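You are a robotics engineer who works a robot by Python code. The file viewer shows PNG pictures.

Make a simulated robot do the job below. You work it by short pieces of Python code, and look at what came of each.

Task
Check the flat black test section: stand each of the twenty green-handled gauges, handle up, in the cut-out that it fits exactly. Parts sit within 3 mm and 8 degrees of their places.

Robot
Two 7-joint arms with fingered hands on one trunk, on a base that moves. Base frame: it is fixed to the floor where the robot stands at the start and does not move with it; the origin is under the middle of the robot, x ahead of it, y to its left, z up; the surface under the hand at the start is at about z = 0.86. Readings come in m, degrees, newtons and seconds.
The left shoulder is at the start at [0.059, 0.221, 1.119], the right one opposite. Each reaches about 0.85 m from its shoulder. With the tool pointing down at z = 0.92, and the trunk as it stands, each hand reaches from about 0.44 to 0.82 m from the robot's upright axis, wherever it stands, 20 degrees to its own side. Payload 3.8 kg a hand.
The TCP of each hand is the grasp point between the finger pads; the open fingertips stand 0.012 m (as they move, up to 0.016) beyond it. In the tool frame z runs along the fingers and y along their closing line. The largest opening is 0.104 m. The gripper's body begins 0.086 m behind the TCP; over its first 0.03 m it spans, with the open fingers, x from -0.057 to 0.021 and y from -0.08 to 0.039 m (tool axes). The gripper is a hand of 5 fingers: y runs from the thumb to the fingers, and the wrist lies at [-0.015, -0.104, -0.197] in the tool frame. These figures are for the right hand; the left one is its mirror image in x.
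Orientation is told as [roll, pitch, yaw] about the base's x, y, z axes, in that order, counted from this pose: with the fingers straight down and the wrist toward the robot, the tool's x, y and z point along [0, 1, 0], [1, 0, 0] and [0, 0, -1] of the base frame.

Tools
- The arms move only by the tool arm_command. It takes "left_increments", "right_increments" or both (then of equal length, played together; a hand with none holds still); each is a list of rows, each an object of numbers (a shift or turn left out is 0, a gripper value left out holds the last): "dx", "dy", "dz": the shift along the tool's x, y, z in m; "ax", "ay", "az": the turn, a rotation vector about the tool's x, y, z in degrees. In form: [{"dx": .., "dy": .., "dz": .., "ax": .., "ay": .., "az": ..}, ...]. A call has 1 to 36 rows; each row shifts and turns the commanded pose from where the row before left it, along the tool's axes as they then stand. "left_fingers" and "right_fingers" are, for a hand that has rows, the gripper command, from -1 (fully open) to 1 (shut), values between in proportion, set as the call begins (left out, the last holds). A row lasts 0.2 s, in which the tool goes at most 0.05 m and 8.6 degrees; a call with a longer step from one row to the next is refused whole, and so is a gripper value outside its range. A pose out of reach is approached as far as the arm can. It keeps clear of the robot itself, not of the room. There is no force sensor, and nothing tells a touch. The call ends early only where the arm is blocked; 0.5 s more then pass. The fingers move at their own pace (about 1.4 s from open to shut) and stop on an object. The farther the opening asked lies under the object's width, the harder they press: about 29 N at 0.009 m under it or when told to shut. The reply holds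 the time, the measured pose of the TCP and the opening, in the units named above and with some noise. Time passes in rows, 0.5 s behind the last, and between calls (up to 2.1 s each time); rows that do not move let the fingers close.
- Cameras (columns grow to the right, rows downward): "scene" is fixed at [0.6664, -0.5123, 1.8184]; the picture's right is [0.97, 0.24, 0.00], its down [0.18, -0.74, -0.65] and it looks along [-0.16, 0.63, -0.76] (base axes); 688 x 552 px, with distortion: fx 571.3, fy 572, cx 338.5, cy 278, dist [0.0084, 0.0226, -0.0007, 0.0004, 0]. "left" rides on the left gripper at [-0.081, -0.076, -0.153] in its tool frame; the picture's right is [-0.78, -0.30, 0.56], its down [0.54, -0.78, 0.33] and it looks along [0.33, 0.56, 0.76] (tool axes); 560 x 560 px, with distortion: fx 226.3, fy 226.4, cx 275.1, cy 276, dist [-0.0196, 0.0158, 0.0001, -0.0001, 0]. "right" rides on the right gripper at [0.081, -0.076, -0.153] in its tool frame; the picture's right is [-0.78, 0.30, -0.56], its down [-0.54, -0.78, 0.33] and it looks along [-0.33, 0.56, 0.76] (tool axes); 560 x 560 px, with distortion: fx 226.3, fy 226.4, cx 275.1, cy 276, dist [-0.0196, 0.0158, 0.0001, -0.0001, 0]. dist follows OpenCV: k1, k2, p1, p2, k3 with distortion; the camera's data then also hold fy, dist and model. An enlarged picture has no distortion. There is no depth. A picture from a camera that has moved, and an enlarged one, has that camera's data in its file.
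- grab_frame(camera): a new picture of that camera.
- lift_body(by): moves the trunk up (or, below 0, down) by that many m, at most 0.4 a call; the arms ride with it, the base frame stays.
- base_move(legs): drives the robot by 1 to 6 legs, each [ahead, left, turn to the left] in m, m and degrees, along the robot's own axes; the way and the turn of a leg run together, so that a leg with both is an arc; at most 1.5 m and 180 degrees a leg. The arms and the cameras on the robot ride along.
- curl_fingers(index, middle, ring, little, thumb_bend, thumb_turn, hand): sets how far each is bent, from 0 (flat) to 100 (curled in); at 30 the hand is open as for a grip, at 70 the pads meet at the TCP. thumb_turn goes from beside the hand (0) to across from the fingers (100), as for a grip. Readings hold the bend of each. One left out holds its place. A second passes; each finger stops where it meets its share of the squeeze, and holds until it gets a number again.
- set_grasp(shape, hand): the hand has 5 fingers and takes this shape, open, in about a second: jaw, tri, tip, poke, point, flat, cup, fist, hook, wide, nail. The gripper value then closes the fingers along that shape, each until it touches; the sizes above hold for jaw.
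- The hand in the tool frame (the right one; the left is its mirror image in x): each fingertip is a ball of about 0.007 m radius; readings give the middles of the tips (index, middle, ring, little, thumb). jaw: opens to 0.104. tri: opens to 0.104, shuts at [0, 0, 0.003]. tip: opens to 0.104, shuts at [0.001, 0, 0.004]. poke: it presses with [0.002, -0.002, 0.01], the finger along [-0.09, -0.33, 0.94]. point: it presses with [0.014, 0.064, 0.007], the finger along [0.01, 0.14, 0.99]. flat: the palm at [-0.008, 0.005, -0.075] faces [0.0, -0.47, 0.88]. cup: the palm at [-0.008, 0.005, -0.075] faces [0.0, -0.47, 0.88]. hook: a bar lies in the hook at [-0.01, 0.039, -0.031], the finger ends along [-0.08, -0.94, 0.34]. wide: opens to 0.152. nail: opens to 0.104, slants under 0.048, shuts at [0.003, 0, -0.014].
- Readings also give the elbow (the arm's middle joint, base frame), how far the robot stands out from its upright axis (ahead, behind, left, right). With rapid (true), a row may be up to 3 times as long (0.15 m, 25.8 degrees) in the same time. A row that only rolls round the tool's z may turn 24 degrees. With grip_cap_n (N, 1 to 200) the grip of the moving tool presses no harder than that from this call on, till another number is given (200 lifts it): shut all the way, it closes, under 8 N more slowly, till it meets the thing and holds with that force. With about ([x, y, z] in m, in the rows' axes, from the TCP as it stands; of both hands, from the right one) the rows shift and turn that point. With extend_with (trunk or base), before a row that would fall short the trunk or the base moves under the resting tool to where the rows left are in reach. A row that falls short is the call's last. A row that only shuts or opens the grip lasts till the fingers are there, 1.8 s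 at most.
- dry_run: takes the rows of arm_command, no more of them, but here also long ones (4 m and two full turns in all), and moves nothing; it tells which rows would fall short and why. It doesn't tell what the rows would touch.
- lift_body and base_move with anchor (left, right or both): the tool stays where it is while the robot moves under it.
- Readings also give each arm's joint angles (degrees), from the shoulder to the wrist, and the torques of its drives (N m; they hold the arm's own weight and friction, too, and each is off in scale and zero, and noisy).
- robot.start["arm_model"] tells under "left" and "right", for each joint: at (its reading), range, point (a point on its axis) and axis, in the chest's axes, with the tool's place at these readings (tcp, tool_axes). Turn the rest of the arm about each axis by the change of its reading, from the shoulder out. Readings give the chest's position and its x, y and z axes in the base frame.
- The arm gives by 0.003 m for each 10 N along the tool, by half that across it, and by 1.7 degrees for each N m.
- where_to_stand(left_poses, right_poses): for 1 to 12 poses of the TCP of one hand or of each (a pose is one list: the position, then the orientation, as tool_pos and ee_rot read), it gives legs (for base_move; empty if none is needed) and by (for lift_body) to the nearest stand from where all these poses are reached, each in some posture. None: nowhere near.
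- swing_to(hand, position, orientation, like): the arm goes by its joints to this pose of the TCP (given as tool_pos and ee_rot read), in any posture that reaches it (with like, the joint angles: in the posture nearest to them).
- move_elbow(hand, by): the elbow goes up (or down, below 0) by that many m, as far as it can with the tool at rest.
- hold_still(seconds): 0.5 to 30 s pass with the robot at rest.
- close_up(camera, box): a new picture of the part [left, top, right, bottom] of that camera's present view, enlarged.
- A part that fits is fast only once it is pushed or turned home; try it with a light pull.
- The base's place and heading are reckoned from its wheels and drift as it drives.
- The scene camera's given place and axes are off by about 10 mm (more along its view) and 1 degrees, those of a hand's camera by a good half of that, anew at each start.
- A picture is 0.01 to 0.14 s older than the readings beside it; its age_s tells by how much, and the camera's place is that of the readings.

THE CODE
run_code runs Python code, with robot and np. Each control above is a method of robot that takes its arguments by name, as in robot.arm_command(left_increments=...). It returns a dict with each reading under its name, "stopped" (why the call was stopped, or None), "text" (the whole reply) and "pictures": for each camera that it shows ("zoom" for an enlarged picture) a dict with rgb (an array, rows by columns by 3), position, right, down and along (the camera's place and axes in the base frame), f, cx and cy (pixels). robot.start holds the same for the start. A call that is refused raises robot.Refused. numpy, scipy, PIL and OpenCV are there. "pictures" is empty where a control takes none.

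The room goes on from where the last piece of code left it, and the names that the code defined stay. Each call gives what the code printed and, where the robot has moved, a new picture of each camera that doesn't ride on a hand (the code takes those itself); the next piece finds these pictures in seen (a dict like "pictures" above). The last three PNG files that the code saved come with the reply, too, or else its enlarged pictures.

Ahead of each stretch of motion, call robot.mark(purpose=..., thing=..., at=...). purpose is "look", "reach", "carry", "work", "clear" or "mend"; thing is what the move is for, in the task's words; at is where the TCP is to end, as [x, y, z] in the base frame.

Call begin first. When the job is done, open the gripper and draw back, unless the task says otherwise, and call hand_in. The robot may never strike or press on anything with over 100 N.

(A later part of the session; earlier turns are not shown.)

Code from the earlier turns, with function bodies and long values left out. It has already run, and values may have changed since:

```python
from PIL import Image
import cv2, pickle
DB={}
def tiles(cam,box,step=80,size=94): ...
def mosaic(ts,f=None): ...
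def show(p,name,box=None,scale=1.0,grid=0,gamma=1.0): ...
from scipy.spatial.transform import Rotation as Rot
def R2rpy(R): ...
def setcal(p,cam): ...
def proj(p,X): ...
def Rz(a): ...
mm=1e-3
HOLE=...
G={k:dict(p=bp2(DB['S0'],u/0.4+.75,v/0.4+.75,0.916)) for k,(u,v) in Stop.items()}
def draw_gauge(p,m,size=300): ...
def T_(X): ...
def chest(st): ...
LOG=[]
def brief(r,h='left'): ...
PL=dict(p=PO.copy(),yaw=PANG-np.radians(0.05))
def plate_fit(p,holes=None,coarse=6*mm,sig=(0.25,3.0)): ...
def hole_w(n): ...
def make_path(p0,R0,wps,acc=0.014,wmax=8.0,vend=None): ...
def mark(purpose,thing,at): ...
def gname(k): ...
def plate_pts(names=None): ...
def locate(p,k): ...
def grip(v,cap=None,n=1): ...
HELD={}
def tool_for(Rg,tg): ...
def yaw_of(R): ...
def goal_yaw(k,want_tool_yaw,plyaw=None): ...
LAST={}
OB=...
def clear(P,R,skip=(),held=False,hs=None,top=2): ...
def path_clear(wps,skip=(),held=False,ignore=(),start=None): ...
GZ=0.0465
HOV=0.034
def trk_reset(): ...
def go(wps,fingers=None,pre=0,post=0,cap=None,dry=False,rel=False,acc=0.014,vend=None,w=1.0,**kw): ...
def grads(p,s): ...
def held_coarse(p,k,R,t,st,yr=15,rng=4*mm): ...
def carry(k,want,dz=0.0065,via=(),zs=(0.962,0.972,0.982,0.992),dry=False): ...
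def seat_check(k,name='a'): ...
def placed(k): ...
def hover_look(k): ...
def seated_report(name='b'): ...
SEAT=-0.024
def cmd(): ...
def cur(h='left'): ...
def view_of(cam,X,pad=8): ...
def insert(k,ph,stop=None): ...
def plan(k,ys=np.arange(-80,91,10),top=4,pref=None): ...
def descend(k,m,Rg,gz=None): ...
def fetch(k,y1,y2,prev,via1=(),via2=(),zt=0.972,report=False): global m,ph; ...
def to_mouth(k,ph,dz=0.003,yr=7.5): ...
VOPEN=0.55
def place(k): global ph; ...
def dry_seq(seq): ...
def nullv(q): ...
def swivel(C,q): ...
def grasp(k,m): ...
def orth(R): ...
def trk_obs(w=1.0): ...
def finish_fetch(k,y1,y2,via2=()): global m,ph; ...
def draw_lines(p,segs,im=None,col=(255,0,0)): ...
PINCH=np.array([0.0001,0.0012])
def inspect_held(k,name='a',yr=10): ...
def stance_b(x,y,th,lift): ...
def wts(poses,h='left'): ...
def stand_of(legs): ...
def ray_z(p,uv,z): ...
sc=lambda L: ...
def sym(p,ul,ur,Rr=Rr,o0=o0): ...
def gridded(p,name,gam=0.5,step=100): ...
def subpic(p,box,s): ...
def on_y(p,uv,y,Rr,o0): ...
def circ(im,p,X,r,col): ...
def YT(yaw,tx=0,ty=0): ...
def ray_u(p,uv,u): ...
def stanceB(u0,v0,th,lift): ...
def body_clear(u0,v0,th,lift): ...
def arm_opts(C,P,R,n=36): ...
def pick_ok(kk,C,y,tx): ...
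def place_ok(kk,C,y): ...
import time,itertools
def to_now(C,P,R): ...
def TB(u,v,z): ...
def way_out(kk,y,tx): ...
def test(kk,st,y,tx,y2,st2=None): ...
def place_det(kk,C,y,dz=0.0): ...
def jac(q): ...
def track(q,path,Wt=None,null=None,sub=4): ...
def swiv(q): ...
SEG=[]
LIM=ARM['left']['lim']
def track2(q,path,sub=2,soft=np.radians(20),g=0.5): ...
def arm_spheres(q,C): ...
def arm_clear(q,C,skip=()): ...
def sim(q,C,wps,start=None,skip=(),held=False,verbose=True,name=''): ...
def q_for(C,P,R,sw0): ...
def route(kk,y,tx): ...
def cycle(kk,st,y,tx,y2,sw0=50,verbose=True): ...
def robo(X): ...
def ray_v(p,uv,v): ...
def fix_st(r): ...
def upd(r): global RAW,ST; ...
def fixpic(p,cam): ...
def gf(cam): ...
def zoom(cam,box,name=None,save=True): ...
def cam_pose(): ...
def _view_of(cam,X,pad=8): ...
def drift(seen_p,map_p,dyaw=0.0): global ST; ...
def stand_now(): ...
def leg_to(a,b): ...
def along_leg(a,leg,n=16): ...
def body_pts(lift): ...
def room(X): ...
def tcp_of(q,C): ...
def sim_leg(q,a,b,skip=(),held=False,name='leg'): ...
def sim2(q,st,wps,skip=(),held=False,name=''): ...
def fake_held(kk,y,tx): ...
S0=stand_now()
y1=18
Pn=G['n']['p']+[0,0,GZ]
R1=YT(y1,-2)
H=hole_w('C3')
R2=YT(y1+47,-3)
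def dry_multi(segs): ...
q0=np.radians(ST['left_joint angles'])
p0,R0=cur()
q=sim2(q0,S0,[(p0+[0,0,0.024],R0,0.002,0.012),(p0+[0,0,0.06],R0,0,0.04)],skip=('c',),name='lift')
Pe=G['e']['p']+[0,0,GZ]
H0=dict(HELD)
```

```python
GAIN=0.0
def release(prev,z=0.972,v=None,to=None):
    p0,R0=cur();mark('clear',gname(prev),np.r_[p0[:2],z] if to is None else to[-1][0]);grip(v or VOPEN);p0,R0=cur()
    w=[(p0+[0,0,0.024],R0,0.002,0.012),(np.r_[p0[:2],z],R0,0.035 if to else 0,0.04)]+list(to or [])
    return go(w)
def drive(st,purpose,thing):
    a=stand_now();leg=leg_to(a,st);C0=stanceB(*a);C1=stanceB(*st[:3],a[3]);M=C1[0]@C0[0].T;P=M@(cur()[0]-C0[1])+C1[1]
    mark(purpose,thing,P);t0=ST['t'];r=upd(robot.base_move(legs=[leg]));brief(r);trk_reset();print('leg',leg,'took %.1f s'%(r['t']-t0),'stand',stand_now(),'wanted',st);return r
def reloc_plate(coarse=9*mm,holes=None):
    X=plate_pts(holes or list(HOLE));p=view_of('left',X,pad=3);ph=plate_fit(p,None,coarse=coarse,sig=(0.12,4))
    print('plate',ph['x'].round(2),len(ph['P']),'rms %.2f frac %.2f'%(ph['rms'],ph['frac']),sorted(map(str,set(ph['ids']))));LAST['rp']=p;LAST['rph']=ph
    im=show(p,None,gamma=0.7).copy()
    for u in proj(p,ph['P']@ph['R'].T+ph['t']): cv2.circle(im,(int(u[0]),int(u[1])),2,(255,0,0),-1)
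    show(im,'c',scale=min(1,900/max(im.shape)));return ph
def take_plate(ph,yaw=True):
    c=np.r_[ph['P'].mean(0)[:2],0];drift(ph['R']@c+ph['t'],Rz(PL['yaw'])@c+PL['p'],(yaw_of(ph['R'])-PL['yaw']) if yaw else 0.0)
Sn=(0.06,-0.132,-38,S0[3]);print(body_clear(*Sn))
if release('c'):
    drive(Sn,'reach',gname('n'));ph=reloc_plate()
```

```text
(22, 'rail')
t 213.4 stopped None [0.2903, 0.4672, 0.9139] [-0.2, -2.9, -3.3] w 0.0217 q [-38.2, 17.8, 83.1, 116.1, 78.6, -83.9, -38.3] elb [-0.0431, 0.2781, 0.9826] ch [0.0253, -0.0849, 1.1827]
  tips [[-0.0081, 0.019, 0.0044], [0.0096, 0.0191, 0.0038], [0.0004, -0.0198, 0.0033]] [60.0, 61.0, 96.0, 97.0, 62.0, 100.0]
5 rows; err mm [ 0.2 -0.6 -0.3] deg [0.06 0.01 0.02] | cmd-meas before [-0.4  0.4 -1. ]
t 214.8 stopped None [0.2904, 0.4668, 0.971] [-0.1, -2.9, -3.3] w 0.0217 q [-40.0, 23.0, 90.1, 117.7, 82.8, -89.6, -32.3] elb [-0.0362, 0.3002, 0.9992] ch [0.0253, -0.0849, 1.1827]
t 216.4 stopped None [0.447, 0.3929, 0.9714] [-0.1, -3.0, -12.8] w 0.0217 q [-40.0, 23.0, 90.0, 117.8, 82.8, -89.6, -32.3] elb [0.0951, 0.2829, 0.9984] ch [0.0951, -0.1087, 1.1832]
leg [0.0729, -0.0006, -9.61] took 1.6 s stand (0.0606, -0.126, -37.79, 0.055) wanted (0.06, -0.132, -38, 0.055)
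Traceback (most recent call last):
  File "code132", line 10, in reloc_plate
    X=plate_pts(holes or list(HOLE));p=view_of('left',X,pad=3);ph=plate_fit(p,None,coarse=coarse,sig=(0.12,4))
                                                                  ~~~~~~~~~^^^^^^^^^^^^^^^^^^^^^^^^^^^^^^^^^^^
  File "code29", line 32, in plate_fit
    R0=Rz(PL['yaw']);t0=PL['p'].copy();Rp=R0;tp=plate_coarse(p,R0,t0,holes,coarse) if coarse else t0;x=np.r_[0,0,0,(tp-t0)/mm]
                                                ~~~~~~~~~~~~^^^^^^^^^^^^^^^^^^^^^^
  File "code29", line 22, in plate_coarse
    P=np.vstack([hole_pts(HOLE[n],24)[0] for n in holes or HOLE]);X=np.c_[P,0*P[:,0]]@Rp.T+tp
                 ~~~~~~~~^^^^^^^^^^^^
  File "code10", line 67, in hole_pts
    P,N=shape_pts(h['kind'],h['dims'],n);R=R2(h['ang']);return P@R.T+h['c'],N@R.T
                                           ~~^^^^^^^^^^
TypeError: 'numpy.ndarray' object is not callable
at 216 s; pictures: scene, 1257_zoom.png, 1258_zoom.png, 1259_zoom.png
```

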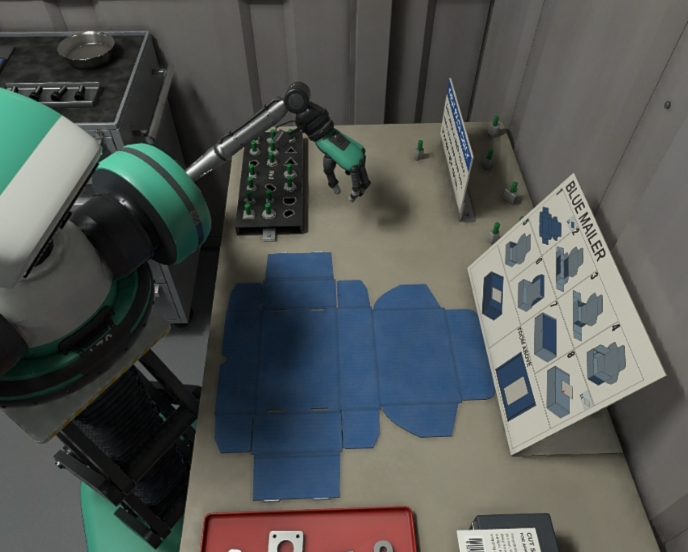

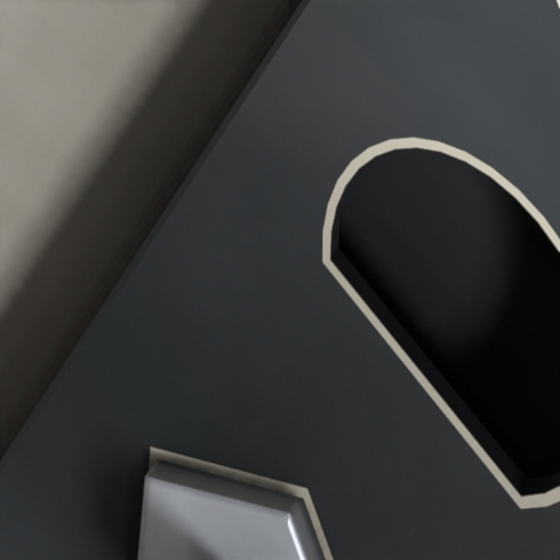

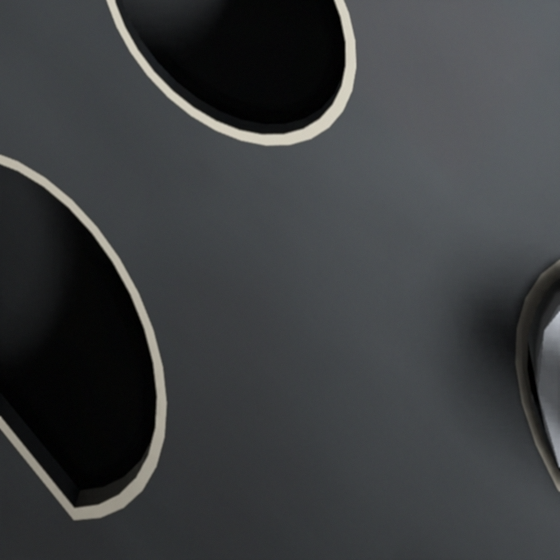

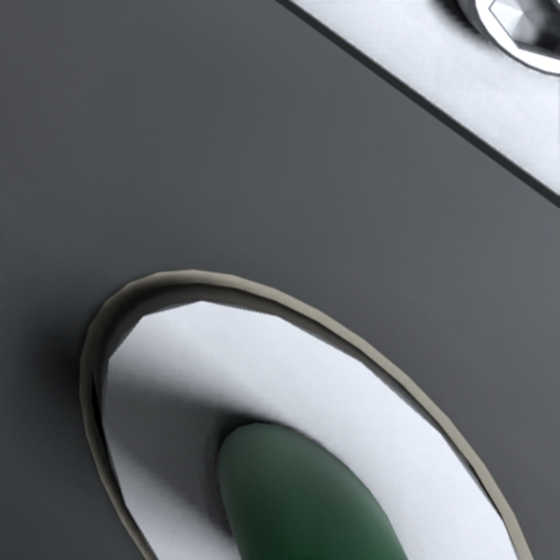

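```python
import linecache,types,re,dis
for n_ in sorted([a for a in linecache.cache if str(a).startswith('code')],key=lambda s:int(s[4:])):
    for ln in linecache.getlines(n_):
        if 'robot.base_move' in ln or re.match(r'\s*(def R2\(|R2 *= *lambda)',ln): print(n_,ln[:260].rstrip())
def R2(a): return np.array([[np.cos(a),-np.sin(a)],[np.sin(a),np.cos(a)]])
defs={}
for n_ in [a for a in linecache.cache if str(a).startswith('code')]:
    for ln in linecache.getlines(n_):
        mt=re.match(r'def (\w+)\(',ln) or re.match(r'(\w+) *= *lambda',ln)
        if mt: defs.setdefault(mt.group(1),[]).append(n_)
print('no longer functions:',{a:b for a,b in defs.items() if not callable(globals().get(a))})
print('redefined lately:',{a:b for a,b in defs.items() if len(b)>1 and max(int(x[4:]) for x in b)>105})
ph=reloc_plate()
```

```text
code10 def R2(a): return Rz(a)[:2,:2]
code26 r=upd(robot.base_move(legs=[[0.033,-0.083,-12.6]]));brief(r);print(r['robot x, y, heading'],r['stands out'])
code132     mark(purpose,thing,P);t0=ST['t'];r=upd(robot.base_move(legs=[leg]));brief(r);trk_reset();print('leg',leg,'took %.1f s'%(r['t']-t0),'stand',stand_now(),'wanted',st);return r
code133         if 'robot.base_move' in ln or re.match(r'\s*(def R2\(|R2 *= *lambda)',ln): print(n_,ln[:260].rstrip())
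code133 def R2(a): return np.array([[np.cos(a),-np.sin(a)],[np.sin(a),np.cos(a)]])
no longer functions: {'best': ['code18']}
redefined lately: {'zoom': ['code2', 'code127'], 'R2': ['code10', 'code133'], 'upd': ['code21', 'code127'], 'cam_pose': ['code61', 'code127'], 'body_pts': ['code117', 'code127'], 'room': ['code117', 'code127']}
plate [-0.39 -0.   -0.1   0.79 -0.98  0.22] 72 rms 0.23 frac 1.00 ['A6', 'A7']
at 216 s; pictures: c.png
```

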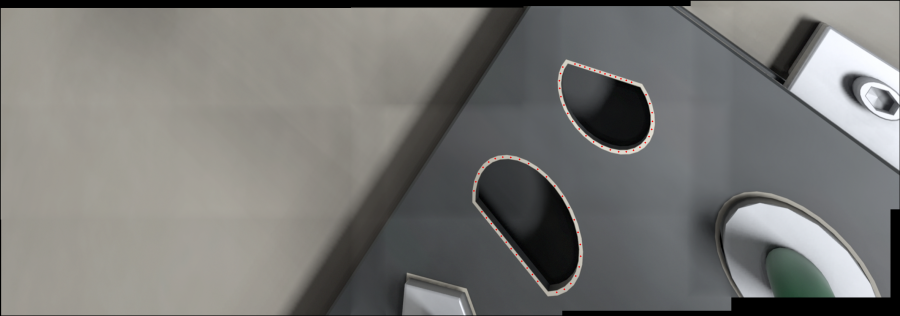

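```python
take_plate(ph,yaw=False)
def qnow(): return np.radians(ST['left_joint angles'])
def run_path(w,skip=(),held=False,name='',minarm=25,minhand=4,dry=False,**kw):
    C=chest(ST);r=sim(qnow(),C,w,start=cur(),skip=skip,name=name);c=path_clear(w,skip,held,ignore=('table',) if held else ());print('       hand',c)
    if r[1]<minarm*mm or c[0][1]<minhand: print('too near');return
    return go(w,dry=dry,**kw)
k='n';y1=18;Rg=YT(y1,-2);Pg=G[k]['p']+[0,0,GZ]-Rg@np.r_[PINCH,0]
mark('reach',gname(k),Pg)
if run_path([(TB(0.65,0.27,0.982),YT(5),0.08,0.045),(TB(0.76,0.165,0.972),Rg,0.05,0.045),(Pg+[0,0,0.062],Rg,0.025,0.035),(Pg+[0,0,HOV],Rg,0,0.02)],name='to n'):
    m=hover_look(k);show(LAST['hov'],'a');pf=gf('left');show(pf['rgb'],'b',scale=1.6)
```

```text
drift mended: mm [-0.6  1.1] deg -0.00 | stand (0.0603, -0.1248, -37.79, 0.055)
   to n 13 rows; arm [('k', 53), ('b', 64)] margin j6 26 dmax 0.566 err 0 sw 94 [-31.  91.  26.  60.  87. -43.  15.]
       hand [('sign1', 18.5), ('n', 19.4), ('r', 34.6)]
13 rows; err mm [-1.5  1.  -1.5] deg [-0.06  0.06  0.  ] | cmd-meas before [-0.  0. -0.]
t 219.4 stopped None [0.7795, 0.4354, 0.9394] [0.0, -1.9, 18.0] w 0.0217 q [-27.9, 91.0, 24.5, 60.6, 86.0, -44.0, 15.1] elb [0.3508, 0.3418, 1.1781] ch [0.0946, -0.1056, 1.1831]
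n seen at [0.7816 0.4331 0.8611] map diff [-1.4 -0.8  0. ] yaw -138.2 map -139.5 frac 0.98 rms 0.28 in tool [-1.6 -0.4 32.5]
at 219 s; pictures: scene, a.png, b.png
```

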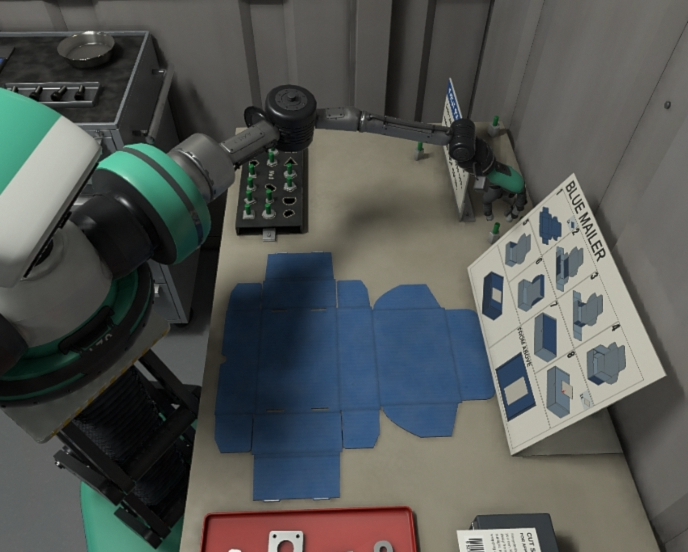

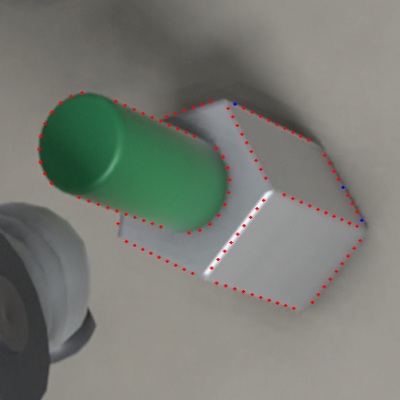

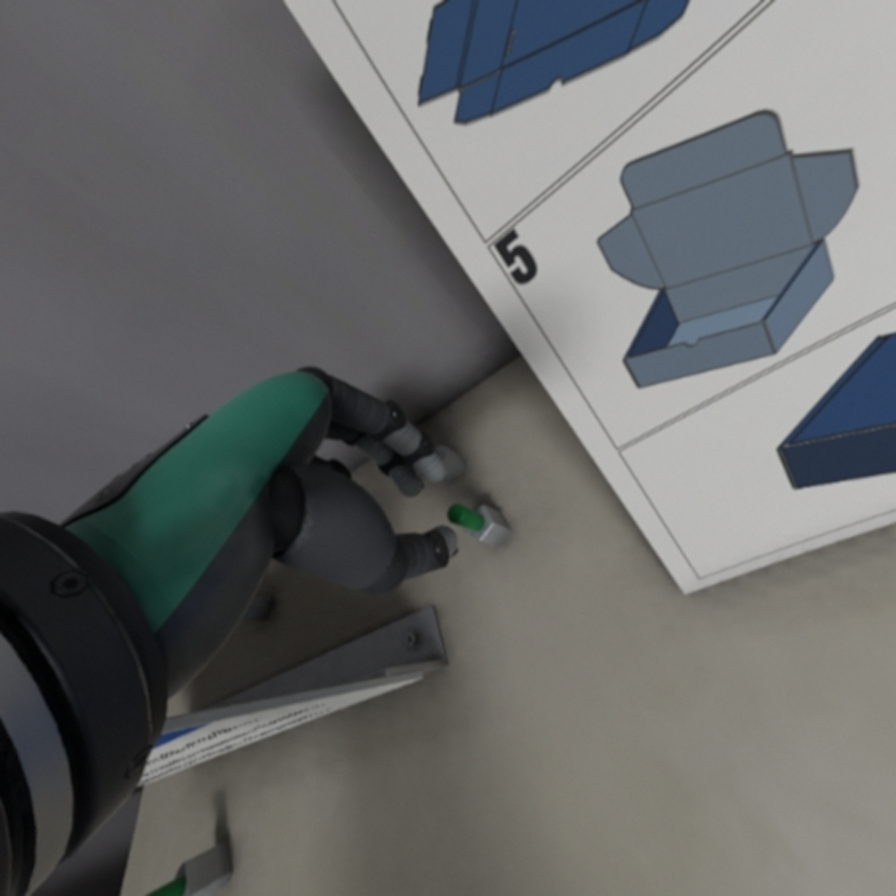

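```python
pw=setcal(mosaic(tiles('left',[60,190,450,560]),f=560),'left');DB['Lcorr']=pw
us=OB['s1t'][0];v0_,v1_,zt_=OB['s1t'][1],OB['s1 top far'][1],OB['s1t'][2]
segs=[((us,v0_,-0.03),(us,v0_,zt_)),((us,v0_,zt_),(us,v1_,zt_)),((us,v0_,-0.03),(us+0.04,v0_,-0.03)),(OB['s2bl'],OB['s2tl']),(OB['s2bl'],OB['s2br']),((0.6311,-0.35,-0.0301),(0.6311,0.24,-0.0301))]
im=(255*(pw['rgb']/255.)**0.55).astype(np.uint8).copy();Image.fromarray(draw_lines(pw,segs,im)).save('c.png')
for kk in 'pe':
    try:
        pv=view_of('left',[G[kk]['p'],G[kk]['p']+[0,0,0.055]]);mk=locate(pv,kk);DB['L'+kk]=pv
    except Exception as e_: print(kk,'not fitted',e_)
def pick(k,Rg):
    global m
    m=descend(k,m,Rg)
    if m is None: return False
    pt,Rt=cur();e=(m['t']+[0,0,GZ]-pt)@Rt
    if np.linalg.norm(e[:2]-PINCH)>0.0025: print('off centre');show(draw_gauge(m['view'],m,400),'a');return False
    tl=grasp(k,m);print('lean in hand %.1f'%tl);return True
ok=pick('n',Rg)
```

```text
p not fitted 'NoneType' object is not subscriptable
e not fitted 'NoneType' object is not subscriptable
4 rows; err mm [ 0.4  1.  -0.3] deg [-0.02  0.1   0.  ] | cmd-meas before [ 0.6 -0.4  0.4]
t 220.7 stopped None [0.7814, 0.4341, 0.9073] [0.0, -1.9, 18.0] w 0.0217 q [-34.8, 94.6, 20.2, 59.1, 94.2, -35.9, 15.4] elb [0.3583, 0.3392, 1.1863] ch [0.0947, -0.1059, 1.1831]
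n seen at [0.7813 0.433  0.8611] map diff [-1.7 -1.   0. ] yaw -137.9 map -139.5 frac 0.93 rms 0.37 in tool [-0.6  0.1 -0.2]
t 222.0 stopped None [0.7814, 0.4341, 0.9076] [0.1, -2.0, 18.0] w 0.0005 q [-34.7, 94.6, 20.2, 59.1, 94.1, -36.0, 15.4] elb [0.3632, 0.3364, 1.1837] ch [0.0945, -0.1058, 1.1831]
  tips [[-0.0093, 0.0085, 0.0048], [0.0093, 0.0098, 0.0039], [0.001, -0.0099, 0.0029]] [67.0, 68.0, 97.0, 98.0, 69.0, 100.0]
coarse top 0.94 [2.5 1.5] score 0.762 yaw -2.5 tilt [2.2 0.9]
held n dx [ 0.54  0.15  1.17 -0.   -0.49  0.4 ] sd [0.19 0.16 0.32 0.15 0.25 0.37] n [(83, 88)] med 0.5
in tool: bottom [-0.1 -1.  46. ] grip pt [-0.3  2.3  2.1] axis deg [-0.3  4.3]
moved by [0.4 0.6 0.4] yaw -1.3
lean in hand 4.3
at 222 s; pictures: scene, c.png, b.png
```

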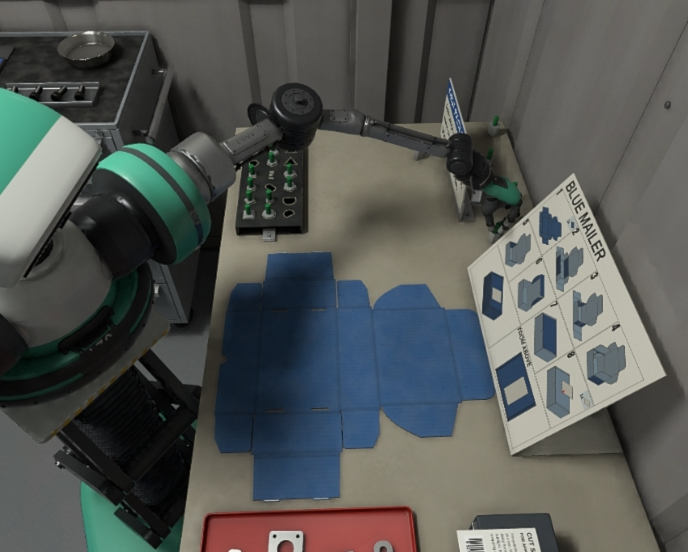

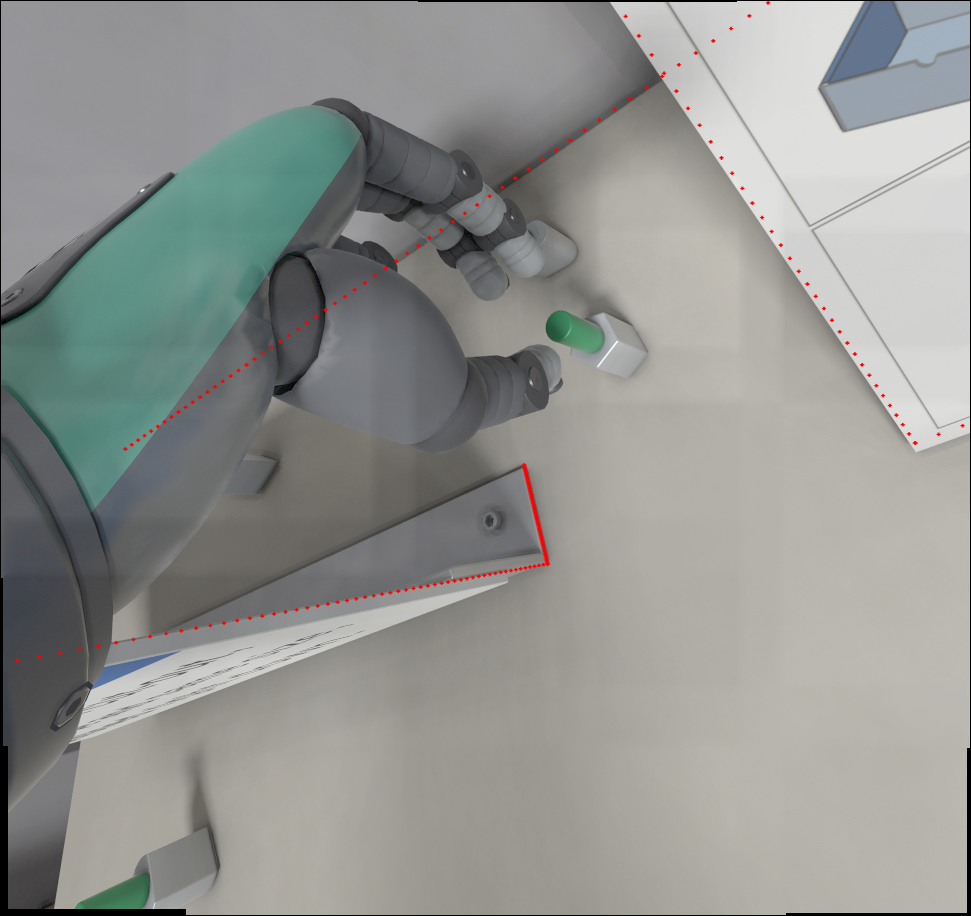

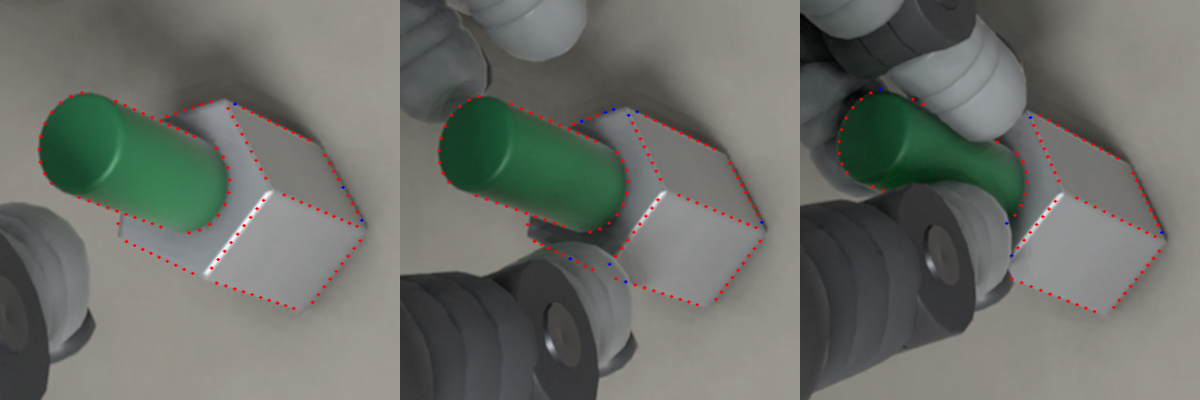

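```python
def over_hole(k,want,dz=0.0065):
    hp=hole_w(G[k]['hole']);Pt,Rt=tool_for(Rz(goal_yaw(k,want)),hp+[0,0,dz]);print('tool at hole',T_(Pt).round(4),R2rpy(Rt).round(1),'seated clearance',clear(Pt+[0,0,SEAT-dz],Rt,skip=(k,),top=3));return Pt,Rt
def down_to(Pt,Rt,zt): return [(np.r_[Pt[:2],zt],Rt,0.025,0.04),(Pt+[0,0,0.004],Rt,0.001,0.015),(Pt,Rt,0,0.004)]
Pt,Rt=over_hole(k,65);p0,R0=cur()
w=[(p0+[0,0,0.012],R0,0.002,0.012),(p0+[0,0,0.06],R0,0.03,0.035),(TB(0.76,0.165,0.975),R0,0.06,0.045),(TB(0.66,0.33,0.99),YT(30,-3),0.1,0.045),(TB(0.5,0.48,0.995),YT(50,-3),0.1,0.045)]+down_to(Pt,Rt,0.985)
print(dry_seq([(a[0],a[1],3) for a in w]+[(Pt+[0,0,-0.031],Rt,2)]))
mark('carry',gname(k),Pt+[0,0,SEAT-0.0065])
if run_path(w,skip=(k,),held=True,name='n to C3',post=1):
    print([ST['left_fingertips'][i] for i in(0,1,4)],ST['left_bend']);ph=inspect_held(k)
```

```text
tool at hole [0.3187 0.4579 0.9425] [-0.3 -4.3 65.2] seated clearance [('d', 7.0), ('plate', 9.5), ('f', 11.0)]
every row is in reach
   n to C3 23 rows; arm [('k', 40), ('a', 54)] margin j2 18 dmax 0.567 err 0 sw 31 [-32.  -5. 116. 120.  49. -84.  -4.]
       hand [('plate', 4.9), ('sign1', 14.5), ('r', 15.7)]
24 rows; err mm [-1.3  0.1 -1.1] deg [ 0.17 -0.26  0.06] | cmd-meas before [-0.1 -0.4 -0.1]
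t 227.1 stopped None [0.1736, 0.5299, 0.9418] [-0.5, -4.6, 65.4] w 0.0009 q [-24.3, -0.5, 120.9, 120.2, 44.3, -90.0, -9.4] elb [0.0721, 0.1637, 0.9366] ch [0.0946, -0.1056, 1.1835]
[[-0.0084, 0.0073, 0.0037], [0.0098, 0.0081, 0.0039], [0.0007, -0.0081, 0.0038]] [68.0, 69.0, 100.0, 100.0, 70.0, 100.0]
plate [-0.06 -0.08  0.01  0.81  0.34 -0.16] 192 0.19 ['A1', 'A2', 'A3', 'A4', 'B2', 'B3', 'B5', 'C3', 'C4']
coarse top 0.95 [0.4 0.4] score 0.832 yaw 2.5 tilt [ 0.3 -0.5]
held n dx [ 0.38 -0.2   0.51  0.01 -0.58  0.18] sd [0.23 0.12 0.31 0.11 0.37 0.48] n [(85, 86)] med 0.36
  rel: bottom mm [-1.86  0.42  5.91] tilt deg [ 0.14 -0.97] yaw 3.07
scene shift [ 0.86  0.26 -0.16]
held n dx [-0.15 -0.04 -0.09 -0.12  0.42 -0.59] sd [0.19 0.12 0.27 0.07 0.17 0.18] n [(83, 84), (80, 87)] med 0.6
  rel: bottom mm [-1.95  0.72  5.32] tilt deg [ 0.1  -0.83] yaw 2.98
in tool: bottom [ 0.3 -0.3 47. ] grip pt [-0.4  2.7  3.1] axis deg [-0.8  3.8]
slip in hand mm [0.4 0.7 0.5] deg [-0.5  0.7 -2.9]
at 227 s; pictures: scene, a.png
```

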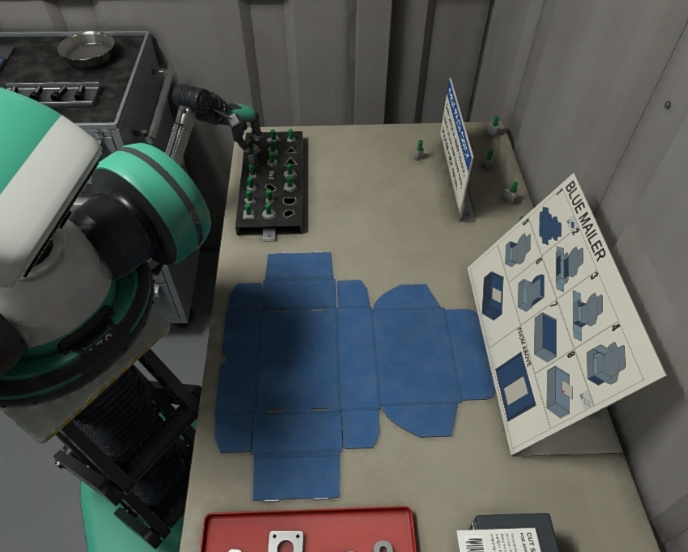

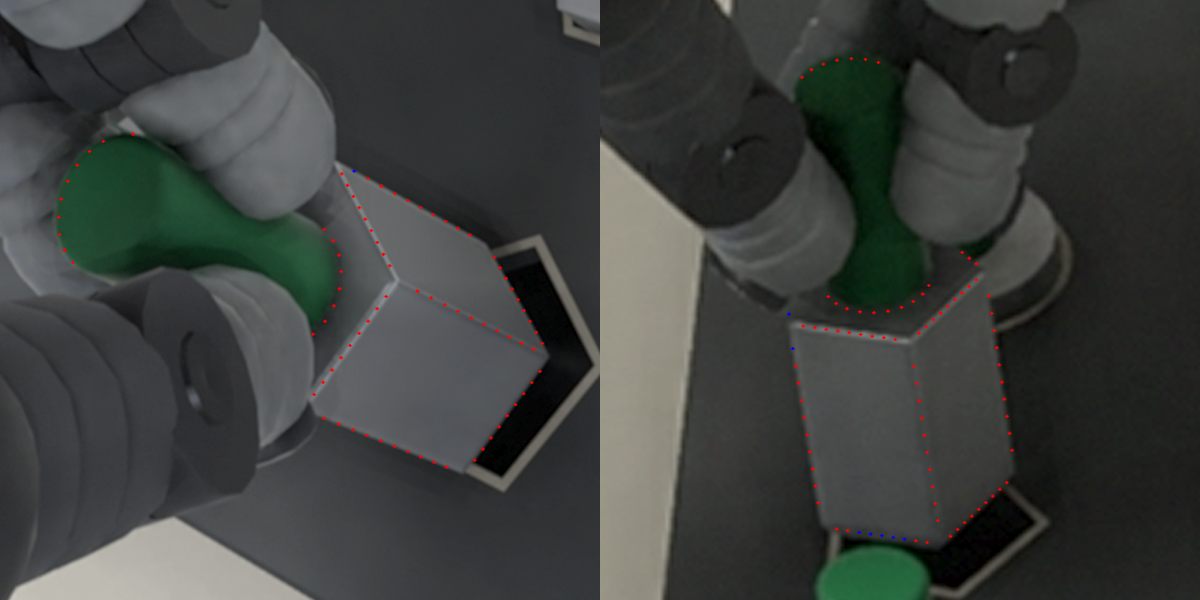

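```python
z=place(k)
print(z)
```

```text
2 rows; err mm [0.8 0.1 0.7] deg [-0.13  0.13 -0.09] | cmd-meas before [ 0.8 -0.1  0.2]
t 227.9 stopped None [0.1776, 0.5301, 0.9404] [-0.8, -3.7, 62.3] w 0.0033 q [-25.3, 0.2, 120.9, 118.7, 46.7, -90.8, -11.4] elb [0.0667, 0.1706, 0.9364] ch [0.0943, -0.1057, 1.1835]
[[-0.0092, 0.0069, 0.0033], [0.0095, 0.008, 0.0028], [0.0005, -0.0103, 0.0031]] [70.0, 70.0, 100.0, 100.0, 69.0, 100.0]
plate [ 0.02  0.03 -0.08  0.89  0.79 -0.84] 186 0.21 ['A1', 'A2', 'A3', 'A4', 'B3', 'B5', 'C3', 'C4']
coarse top 0.98 [-1.   0.7] score 0.856 yaw 0.0 tilt [-0.4  0.2]
held n dx [ 1.28  0.25 -0.51  0.51 -1.86  1.67] sd [0.24 0.13 0.34 0.1  0.38 0.48] n [(79, 84)] med 0.61
  rel: bottom mm [ 0.44 -0.76  5.87] tilt deg [-0.17 -1.02] yaw -0.52
scene shift [ 1.21  0.31 -0.28]
held n dx [-0.3  -0.06  0.02 -0.13  0.55 -0.79] sd [0.21 0.13 0.31 0.07 0.17 0.18] n [(77, 83), (81, 86)] med 1.04
  rel: bottom mm [ 0.36 -0.44  5.08] tilt deg [-0.23 -0.72] yaw -0.5
in tool: bottom [ 0.5 -0.3 46.1] grip pt [-0.2  2.   2.1] axis deg [-0.9  2.9]
slip in hand mm [ 0.3  0.  -0.9] deg [-0.9  0.1  0.5]
9 rows; err mm [-0.4  0.2  0.9] deg [ 0.05  0.11 -0.  ] | cmd-meas before [ 0.  -0.1 -0.3]
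t 230.0 stopped None [0.1772, 0.5315, 0.9124] [-0.8, -2.9, 62.8] w 0.0035 q [-23.4, -1.7, 118.6, 117.1, 44.6, -87.2, -12.8] elb [0.0718, 0.1576, 0.93] ch [0.0942, -0.1059, 1.1835]
[[-0.0083, 0.0059, 0.0038], [0.0095, 0.008, 0.0028], [0.0005, -0.0103, 0.0031]] [70.0, 70.0, 100.0, 100.0, 69.0, 100.0]
depth by handle top: -23.2 mm (seat -24.0) score 0.96 | by arm -24.3 plate seen
-0.023249999999999993
at 230 s; pictures: scene, b.png, a.png
```

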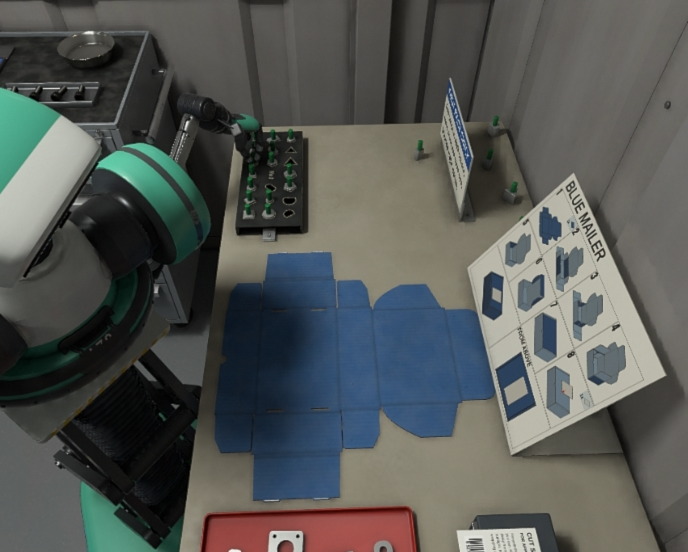

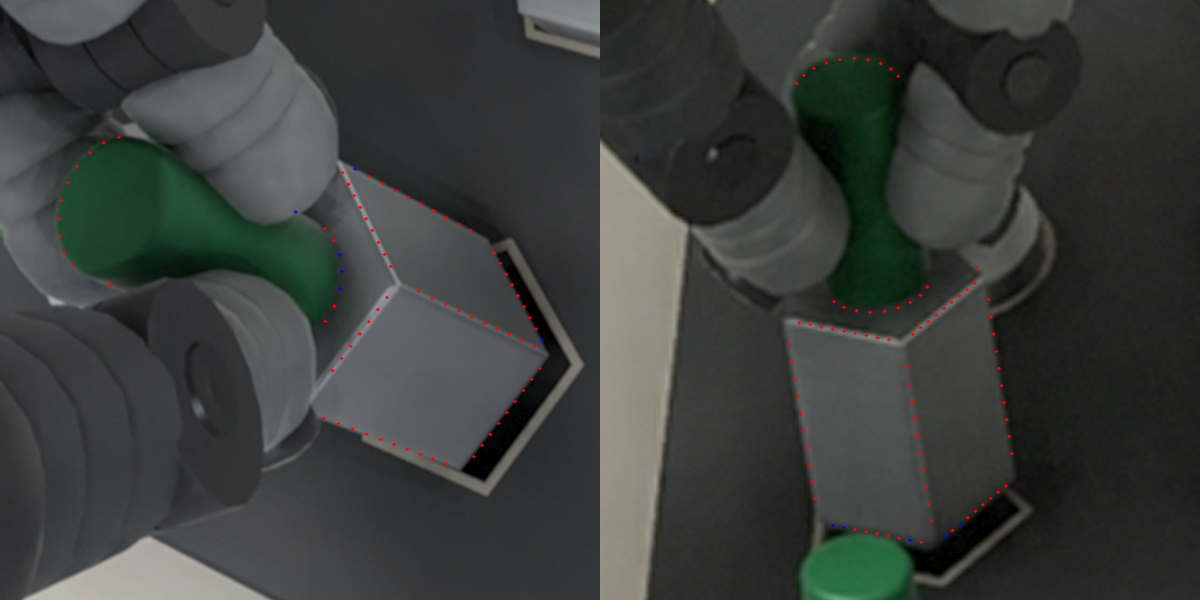

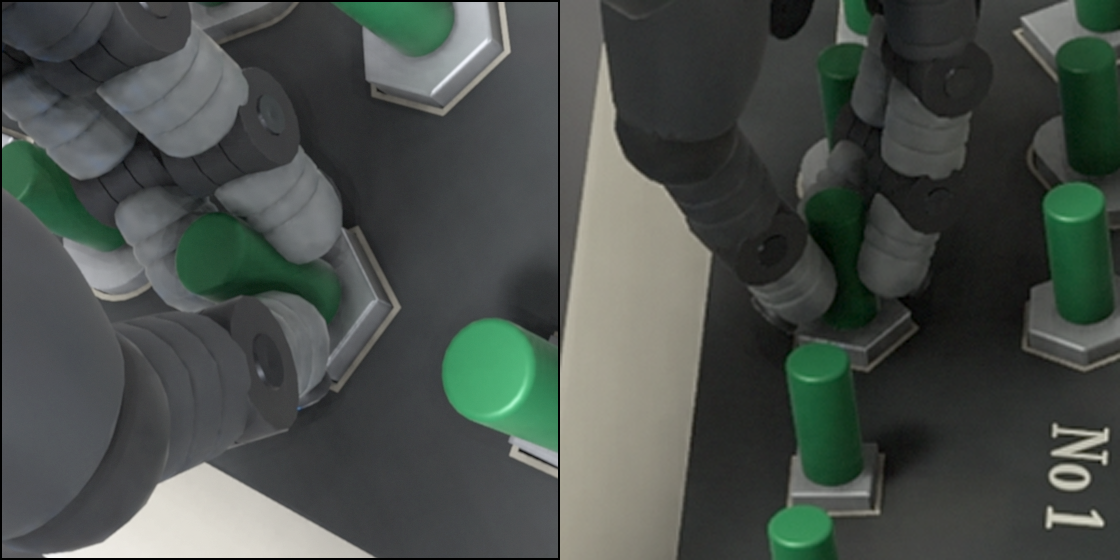

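```python
placed('n')
def track3(q,path,sub=2,c=0.1,pw=1.0,always=False,thr=0.0):
    out=[];q=q.copy();t0,R0,_,_=jac(q);lo,hi=LIM[:,0],LIM[:,1]
    for P,R in path:
        for s in range(1,sub+1):
            Pt=t0+(P-t0)*s/sub;Rt=Rot.from_rotvec(Rot.from_matrix(R@R0.T).as_rotvec()*s/sub).as_matrix()@R0
            for it in range(2):
                t,Rr_,J,Ps=jac(q);e=np.r_[Pt-t,Rot.from_matrix(Rt@Rr_.T).as_rotvec()];dq=J.T@np.linalg.solve(J@J.T+1e-6*np.eye(6),e)
                if it==0:
                    mg=np.maximum(np.where(dq>0,hi-q,q-lo),0.01)
                    if always: mg=np.maximum(np.minimum(hi-q,q-lo),0.01)
                    Wi=np.diag(1/(1+(c/mg)**pw))
                dq=Wi@J.T@np.linalg.solve(J@Wi@J.T+1e-7*np.eye(6),e);q=q+np.clip(dq,-0.5,0.5)
        t0,R0=P,R;out.append(q.copy())
    return np.array(out)
# the two long moves of this stand, with their real paths
def seg_from(ta,tb,wps):
    a=[r for r in LOG if abs(r['t']-ta)<0.05][-1];b=[r for r in LOG if abs(r['t']-tb)<0.05][-1];C=chest(a);qa,qb=np.radians(a['left_joint angles']),np.radians(b['left_joint angles'])
    return (ta,tb,qa,qb,[(C[0].T@(P-C[1]),C[0].T@R) for P,R in make_path(*tcp_of(qa,C),wps)])
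SEG2=[s for s in SEG if len(s[4])>=9]+[seg_from(222.0,227.1,w)]
real=np.array([swiv(s[3]) for s in SEG2]);t0=time.time()
for c_,pw_,al in ((0,1,0),(0.3,2,0),(0.5,2,0),(0.8,2,0),(0.3,4,0),(0.45,4,0),(0.6,4,0),(0.4,8,0),(0.5,2,1),(0.4,4,1)):
    er=np.array([swiv(track3(s[2],s[4],sub=1,c=c_,pw=pw_,always=al)[-1]) for s in SEG2])-real;print(c_,pw_,al,np.abs(er).mean().round(2),er.round(0).astype(int).tolist())
print(time.time()-t0)
```

```text
0 1 0 5.13 [-24, -4, 0, 0, -1, -1, -1, 0, -2, 11, -13, 17, -1, -2, -3, 12, 2, 0, -1, 6, -7, 2, 6, -17, -1, 0, 6]
0.3 2 0 6.21 [-16, -3, 0, -1, -1, -1, -1, 0, -2, 6, -10, 12, -1, -2, -2, 7, 3, -1, 1, 4, -8, 0, -65, -14, -1, -1, 5]
0.5 2 0 6.22 [-15, -1, 1, -1, -1, -1, -1, 0, -2, 3, -6, 9, -1, -2, 0, 4, 4, -3, 5, 2, -10, -2, -76, -12, -1, -2, 4]
0.8 2 0 13.36 [-14, 0, 1, -1, -2, -1, -2, 0, -5, 0, 0, -208, -1, -2, 2, 1, 1, -5, 12, -1, -13, -4, -70, -9, -1, -3, 2]
0.3 4 0 4.46 [-12, -3, 0, 0, -1, -1, -1, 0, 1, 7, -37, 3, -1, -2, -2, 7, 3, 0, 1, 4, -7, 1, 5, -14, -1, -1, 6]
0.45 4 0 7.64 [-10, -1, 1, -1, -1, -1, -1, 0, 2, 2, -34, 38, 0, -2, -2, 3, 4, -2, 5, 2, -8, -1, -69, -11, 0, -1, 5]
0.6 4 0 14.38 [-9, 1, 1, -2, -1, -1, -1, 1, 2, -1, -30, -210, 0, -3, 0, -1, 5, -3, 17, 0, -9, -2, -76, -7, 0, -2, 3]
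0.4 8 0 6.66 [-8, -1, 1, 0, -1, 0, -1, 0, 5, 2, -27, 14, 1, -2, -10, -4, 3, 0, 5, 2, -8, 0, -66, -10, -1, -1, 6]
0.5 2 1 4.91 [-34, -2, 0, -1, 2, -1, 0, 0, -16, 4, -4, 11, -4, -2, 2, 4, 3, 5, 18, 0, 3, 0, 3, -5, 0, -2, 5]
0.4 4 1 7.77 [-30, -2, 0, -1, 1, -1, -1, 0, -28, 4, -43, 46, -6, -3, 0, 4, 2, 11, 7, 2, -2, 0, 6, 3, -1, -1, 5]
5.534712553024292
at 230 s; pictures: none, as the robot has not moved
```

```python
take_plate(LAST['ph'],yaw=False)
H0=dict(HELD);q=qnow();S=stand_now();p0,R0=cur();Pe=G['e']['p']+[0,0,GZ];HA7=hole_w('A7');print(T_(Pe),[(y,clear(Pe,YT(y,-3),skip=('e',),top=1),clear(Pe+[0,0,.04],YT(y,-3),skip=('e',),top=1)) for y in(30,40,50,60,70)])
for y1 in (50,60):
  Re=YT(y1,-3)
  for via in ([],[(TB(0.45,0.58,0.99),YT(y1,-3),0.1,0.045)],[(TB(0.5,0.6,1.02),YT(y1,-3),0.12,0.045)]):
    q1=sim2(q,S,[(p0+[0,0,0.024],R0,0.002,0.012),(p0+[0,0,0.07],R0,0.035,0.04)]+via+[(Pe+[0,0,0.065],Re,0.03,0.04),(Pe,Re,0,0.012)],skip=('e','n'),name='to e %d'%y1)
  fake_held('e',y1,-3);Rh=YT(y1-3,-3)
  q2=sim2(q1,S,[(Pe+[0,0,0.012],Re,0.002,0.012),(Pe+[0,0,0.07],Re,0.03,0.035),(TB(0.69,0.46,0.98),Re,0,0.035)],skip=('e',),held=True,name='lift e')
  for Qe in ((-0.06,-0.17,-25,S[3]),(-0.08,-0.2,-30,S[3]),(-0.02,-0.22,-22,S[3]),(-0.12,-0.15,-30,S[3])):
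    sim_leg(q2,S,Qe,skip=('e',),held=True,name=str(Qe))
    q3=sim2(q2,Qe,[(np.r_[HA7[:2],0.98],Rh,0.025,0.04),(HA7+[0,0,0.053],Rh,0,0.015)],skip=('e',),held=True,name='e to A7')
HELD.update(H0)
```

```text
drift mended: mm [-0.9 -0.8] deg -0.00 | stand (0.0589, -0.1251, -37.79, 0.055)
[0.7433 0.4955 0.9076] [(30, [('sign1', 13.4)], [('sign1', 13.4)]), (40, [('sign1', 15.2)], [('sign1', 15.2)]), (50, [('sign1', 16.8)], [('sign1', 16.8)]), (60, [('sign1', 19.3)], [('sign1', 19.3)]), (70, [('sign1', 22.8)], [('sign1', 22.8)])]
   to e 50 21 rows; arm [('k', 30), ('plate', 40)] margin j6 19 dmax 0.594 err 0 sw 35 [-15.  63.  67.  46.  40. -59.   3.]
       hand [('d', -2.2), ('plate', 9.7), ('sign1', 16.8)]
   to e 50 22 rows; arm [('k', 56), ('b', 64)] margin j6 19 dmax 0.594 err 0 sw 41 [-20.  64.  66.  46.  44. -57.   5.]
       hand [('d', -2.2), ('plate', 9.7), ('sign1', 16.8)]
   to e 50 22 rows; arm [('k', 75), ('b', 78)] margin j6 19 dmax 0.594 err 0 sw 44 [-23.  64.  66.  46.  47. -56.   6.]
       hand [('d', -2.2), ('plate', 9.7), ('sign1', 16.8)]
   lift e 7 rows; arm [('k', 65), ('a', 71)] margin j1 35 dmax 0.593 err 0 sw 37 [-31.  53.  83.  76.  41. -75.  12.]
       hand [('sign1', 16.8), ('p', 129.5), ('q', 176.7)]
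   (-0.06, -0.17, -25, 0.055) [-0.0783, -0.1005, 12.79] body (23, 'rail') [('h', 13.1), ('plate', 42.4), ('l', 44.1)] hand ends at [0.426 0.54  0.98 ] yaw 63
   e to A7 12 rows; arm [('k', 176), ('slab', 176)] margin j4 15 dmax 0.520 err 0 sw 43 [-34.  31.  66. 129.  37. -85.  31.]
       hand [('plate', 4.9), ('h', 13.1), ('m', 13.1)]
   (-0.08, -0.2, -30, 0.055) [-0.0736, -0.1397, 7.79] body (23, 'rail') [('plate', 44.0), ('m', 59.0), ('arm:k', 65)] hand ends at [0.466 0.465 0.98 ] yaw 58
   e to A7 10 rows; arm [('slab', 165), ('table', 166)] margin j4 22 dmax 0.520 err 0 sw 40 [-33.  28.  74. 122.  39. -84.  24.]
       hand [('plate', 4.9), ('c', 15.6), ('a', 21.0)]
   (-0.02, -0.22, -22, 0.055) [-0.0212, -0.122, 15.79] body (23, 'rail') [('h', 25.9), ('plate', 42.4), ('i', 46.1)] hand ends at [0.428 0.515 0.98 ] yaw 66
   e to A7 11 rows; arm [('slab', 165), ('table', 166)] margin j4 17 dmax 0.520 err 0 sw 41 [-34.  27.  71. 126.  41. -83.  21.]
       hand [('plate', 4.9), ('m', 13.1), ('c', 13.1)]
   (-0.12, -0.15, -30, 0.055) [-0.1347, -0.1205, 7.79] body (23, 'rail') [('h', 25.1), ('plate', 42.4), ('i', 44.6)] hand ends at [0.426 0.515 0.98 ] yaw 58
   e to A7 11 rows; arm [('k', 177), ('cab', 179)] margin j4 21 dmax 0.520 err 0 sw 44 [-33.  36.  65. 122.  35. -85.  35.]
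       hand [('plate', 4.9), ('m', 13.1), ('c', 13.1)]
   to e 60 21 rows; arm [('k', 28), ('plate', 38)] margin j6 19 dmax 0.590 err 0 sw 37 [-14.  63.  64.  48.  32. -61.  18.]
       hand [('d', -2.2), ('plate', 9.7), ('f', 17.6)]
   to e 60 22 rows; arm [('k', 50), ('b', 60)] margin j6 19 dmax 0.590 err 0 sw 42 [-19.  64.  63.  48.  36. -60.  20.]
       hand [('d', -2.2), ('plate', 9.7), ('f', 17.6)]
   to e 60 22 rows; arm [('k', 69), ('b', 73)] margin j6 19 dmax 0.590 err 0 sw 46 [-22.  64.  63.  48.  39. -59.  21.]
       hand [('d', -2.2), ('plate', 9.7), ('f', 17.6)]
   lift e 7 rows; arm [('k', 64), ('a', 68)] margin j1 36 dmax 0.589 err 0 sw 38 [-30.  53.  80.  77.  33. -78.  24.]
       hand [('sign1', 19.3), ('p', 132.7), ('q', 178.6)]
   (-0.06, -0.17, -25, 0.055) [-0.0783, -0.1005, 12.79] body (23, 'rail') [('h', 13.1), ('plate', 42.4), ('l', 44.1)] hand ends at [0.426 0.54  0.98 ] yaw 73
   e to A7 12 rows; arm [('slab', 172), ('table', 174)] margin j4 14 dmax 0.515 err 0 sw 44 [-33.  33.  63. 130.  30. -90.  42.]
       hand [('plate', 4.9), ('h', 13.1), ('m', 13.1)]
   (-0.08, -0.2, -30, 0.055) [-0.0736, -0.1397, 7.79] body (23, 'rail') [('plate', 44.0), ('m', 59.0), ('arm:k', 64)] hand ends at [0.466 0.465 0.98 ] yaw 68
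   e to A7 10 rows; arm [('slab', 161), ('table', 162)] margin j4 21 dmax 0.515 err 0 sw 41 [-33.  29.  71. 123.  31. -88.  35.]
       hand [('plate', 4.9), ('c', 15.6), ('a', 21.0)]
   (-0.02, -0.22, -22, 0.055) [-0.0212, -0.122, 15.79] body (23, 'rail') [('h', 25.9), ('plate', 42.4), ('i', 46.1)] hand ends at [0.428 0.515 0.98 ] yaw 76
   e to A7 11 rows; arm [('slab', 161), ('table', 162)] margin j4 16 dmax 0.515 err 0 sw 41 [-33.  29.  69. 128.  34. -87.  33.]
       hand [('plate', 4.9), ('m', 13.1), ('c', 13.1)]
   (-0.12, -0.15, -30, 0.055) [-0.1347, -0.1205, 7.79] body (23, 'rail') [('h', 25.1), ('plate', 42.4), ('i', 44.6)] hand ends at [0.426 0.515 0.98 ] yaw 68
   e to A7 11 rows; arm [('k', 176), ('cab', 181)] margin j6 20 dmax 0.515 err 0 sw 45 [-31.  38.  62. 123.  28. -91.  46.]
       hand [('plate', 4.9), ('m', 13.1), ('c', 13.1)]
at 230 s; pictures: none, as the robot has not moved
```

```python
k='e';y1=55;Rg=YT(y1,-3);Pg=G[k]['p']+[0,0,GZ]-Rg@np.r_[PINCH,0]
def up_from(z,blend=0.035):
    p0,R0=cur();return [(p0+[0,0,0.024],R0,0.002,0.012),(np.r_[p0[:2],z],R0,blend,0.04)]
tail=[(TB(0.5,0.58,1.015),Rg,0.12,0.045),(Pg+[0,0,0.068],Rg,0.03,0.04),(Pg+[0,0,HOV],Rg,0,0.02)]
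print(dry_seq([(a[0],a[1],3) for a in up_from(0.982)+tail]+[(Pg,Rg,2)]))
r=sim(qnow(),chest(ST),up_from(0.982)+tail,start=cur(),skip=('n',));c=path_clear(up_from(0.982)+tail,skip=('n',));print(c)
if r[1]>0.05 and c[0][1]>4:
    mark('clear',gname('n'),cur()[0]);grip(VOPEN);mark('reach',gname(k),Pg)
    if run_path(up_from(0.982)+tail,skip=('n',),name='to e',minhand=3):
        m=hover_look(k);seated_report('c');show(LAST['hov'],'a')
```

```text
every row is in reach
    18 rows; arm [('k', 66), ('b', 73)] margin j6 20 dmax 0.590 err 0 sw 41 [-24.  65.  71.  49.  40. -62.  12.]
[('d', 6.8), ('plate', 8.6), ('f', 10.0)]
t 231.7 stopped None [0.1748, 0.5309, 0.9098] [-0.8, -2.8, 62.9] w 0.0226 q [-23.4, -1.8, 118.5, 117.0, 44.6, -87.1, -12.9] elb [0.0726, 0.1555, 0.9304] ch [0.0933, -0.1065, 1.1835]
  tips [[-0.0085, 0.0193, 0.0043], [0.0094, 0.0195, 0.0039], [0.0005, -0.0198, 0.0038]] [61.0, 61.0, 95.0, 97.0, 62.0, 100.0]
   to e 18 rows; arm [('k', 66), ('b', 73)] margin j6 20 dmax 0.589 err 0 sw 41 [-24.  65.  71.  49.  40. -62.  12.]
       hand [('d', 6.9), ('plate', 7.9), ('f', 9.7)]
18 rows; err mm [-0.3  1.8  1.3] deg [-0.03 -0.07  0.04] | cmd-meas before [ 0.2 -0.2 -0.3]
t 235.7 stopped None [0.5708, 0.6878, 0.9435] [-0.1, -3.0, 55.1] w 0.023 q [-22.2, 65.4, 71.3, 47.7, 39.2, -62.2, 10.7] elb [0.2819, 0.3541, 1.0914] ch [0.0933, -0.1056, 1.1831]
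e seen at [0.5717 0.6834 0.8611] map diff [-0.8 -2.4  0. ] yaw -41.3 map -41.0 frac 0.90 rms 0.38 in tool [-1.9 -4.4 35.1]
seated depths {'a:B7': (-23.7, 0.85), 'b:C6': (-23.4, 0.9), 'c:A5': (-23.8, 0.9), 'd:C2': (-29.7, 0.03), 'f:B3': (-23.5, 0.07), 'g:C5': (-23.5, 0.88), 'h:A1': (-23.4, 0.01), 'i:B2': (-29.1, 0.04), 'j:C4': (-21.6, 0.04), 'k:C7': (-23.6, 0.86), 'l:B1': (-23.2, 0.03), 'm:A4': (-22.7, 0.88), 'n:C3': (-8.6, 0.03), 's:C1': (-2.3, 0.02), 't:B6': (-22.9, 0.81)}
at 236 s; pictures: scene, c.png, a.png
```

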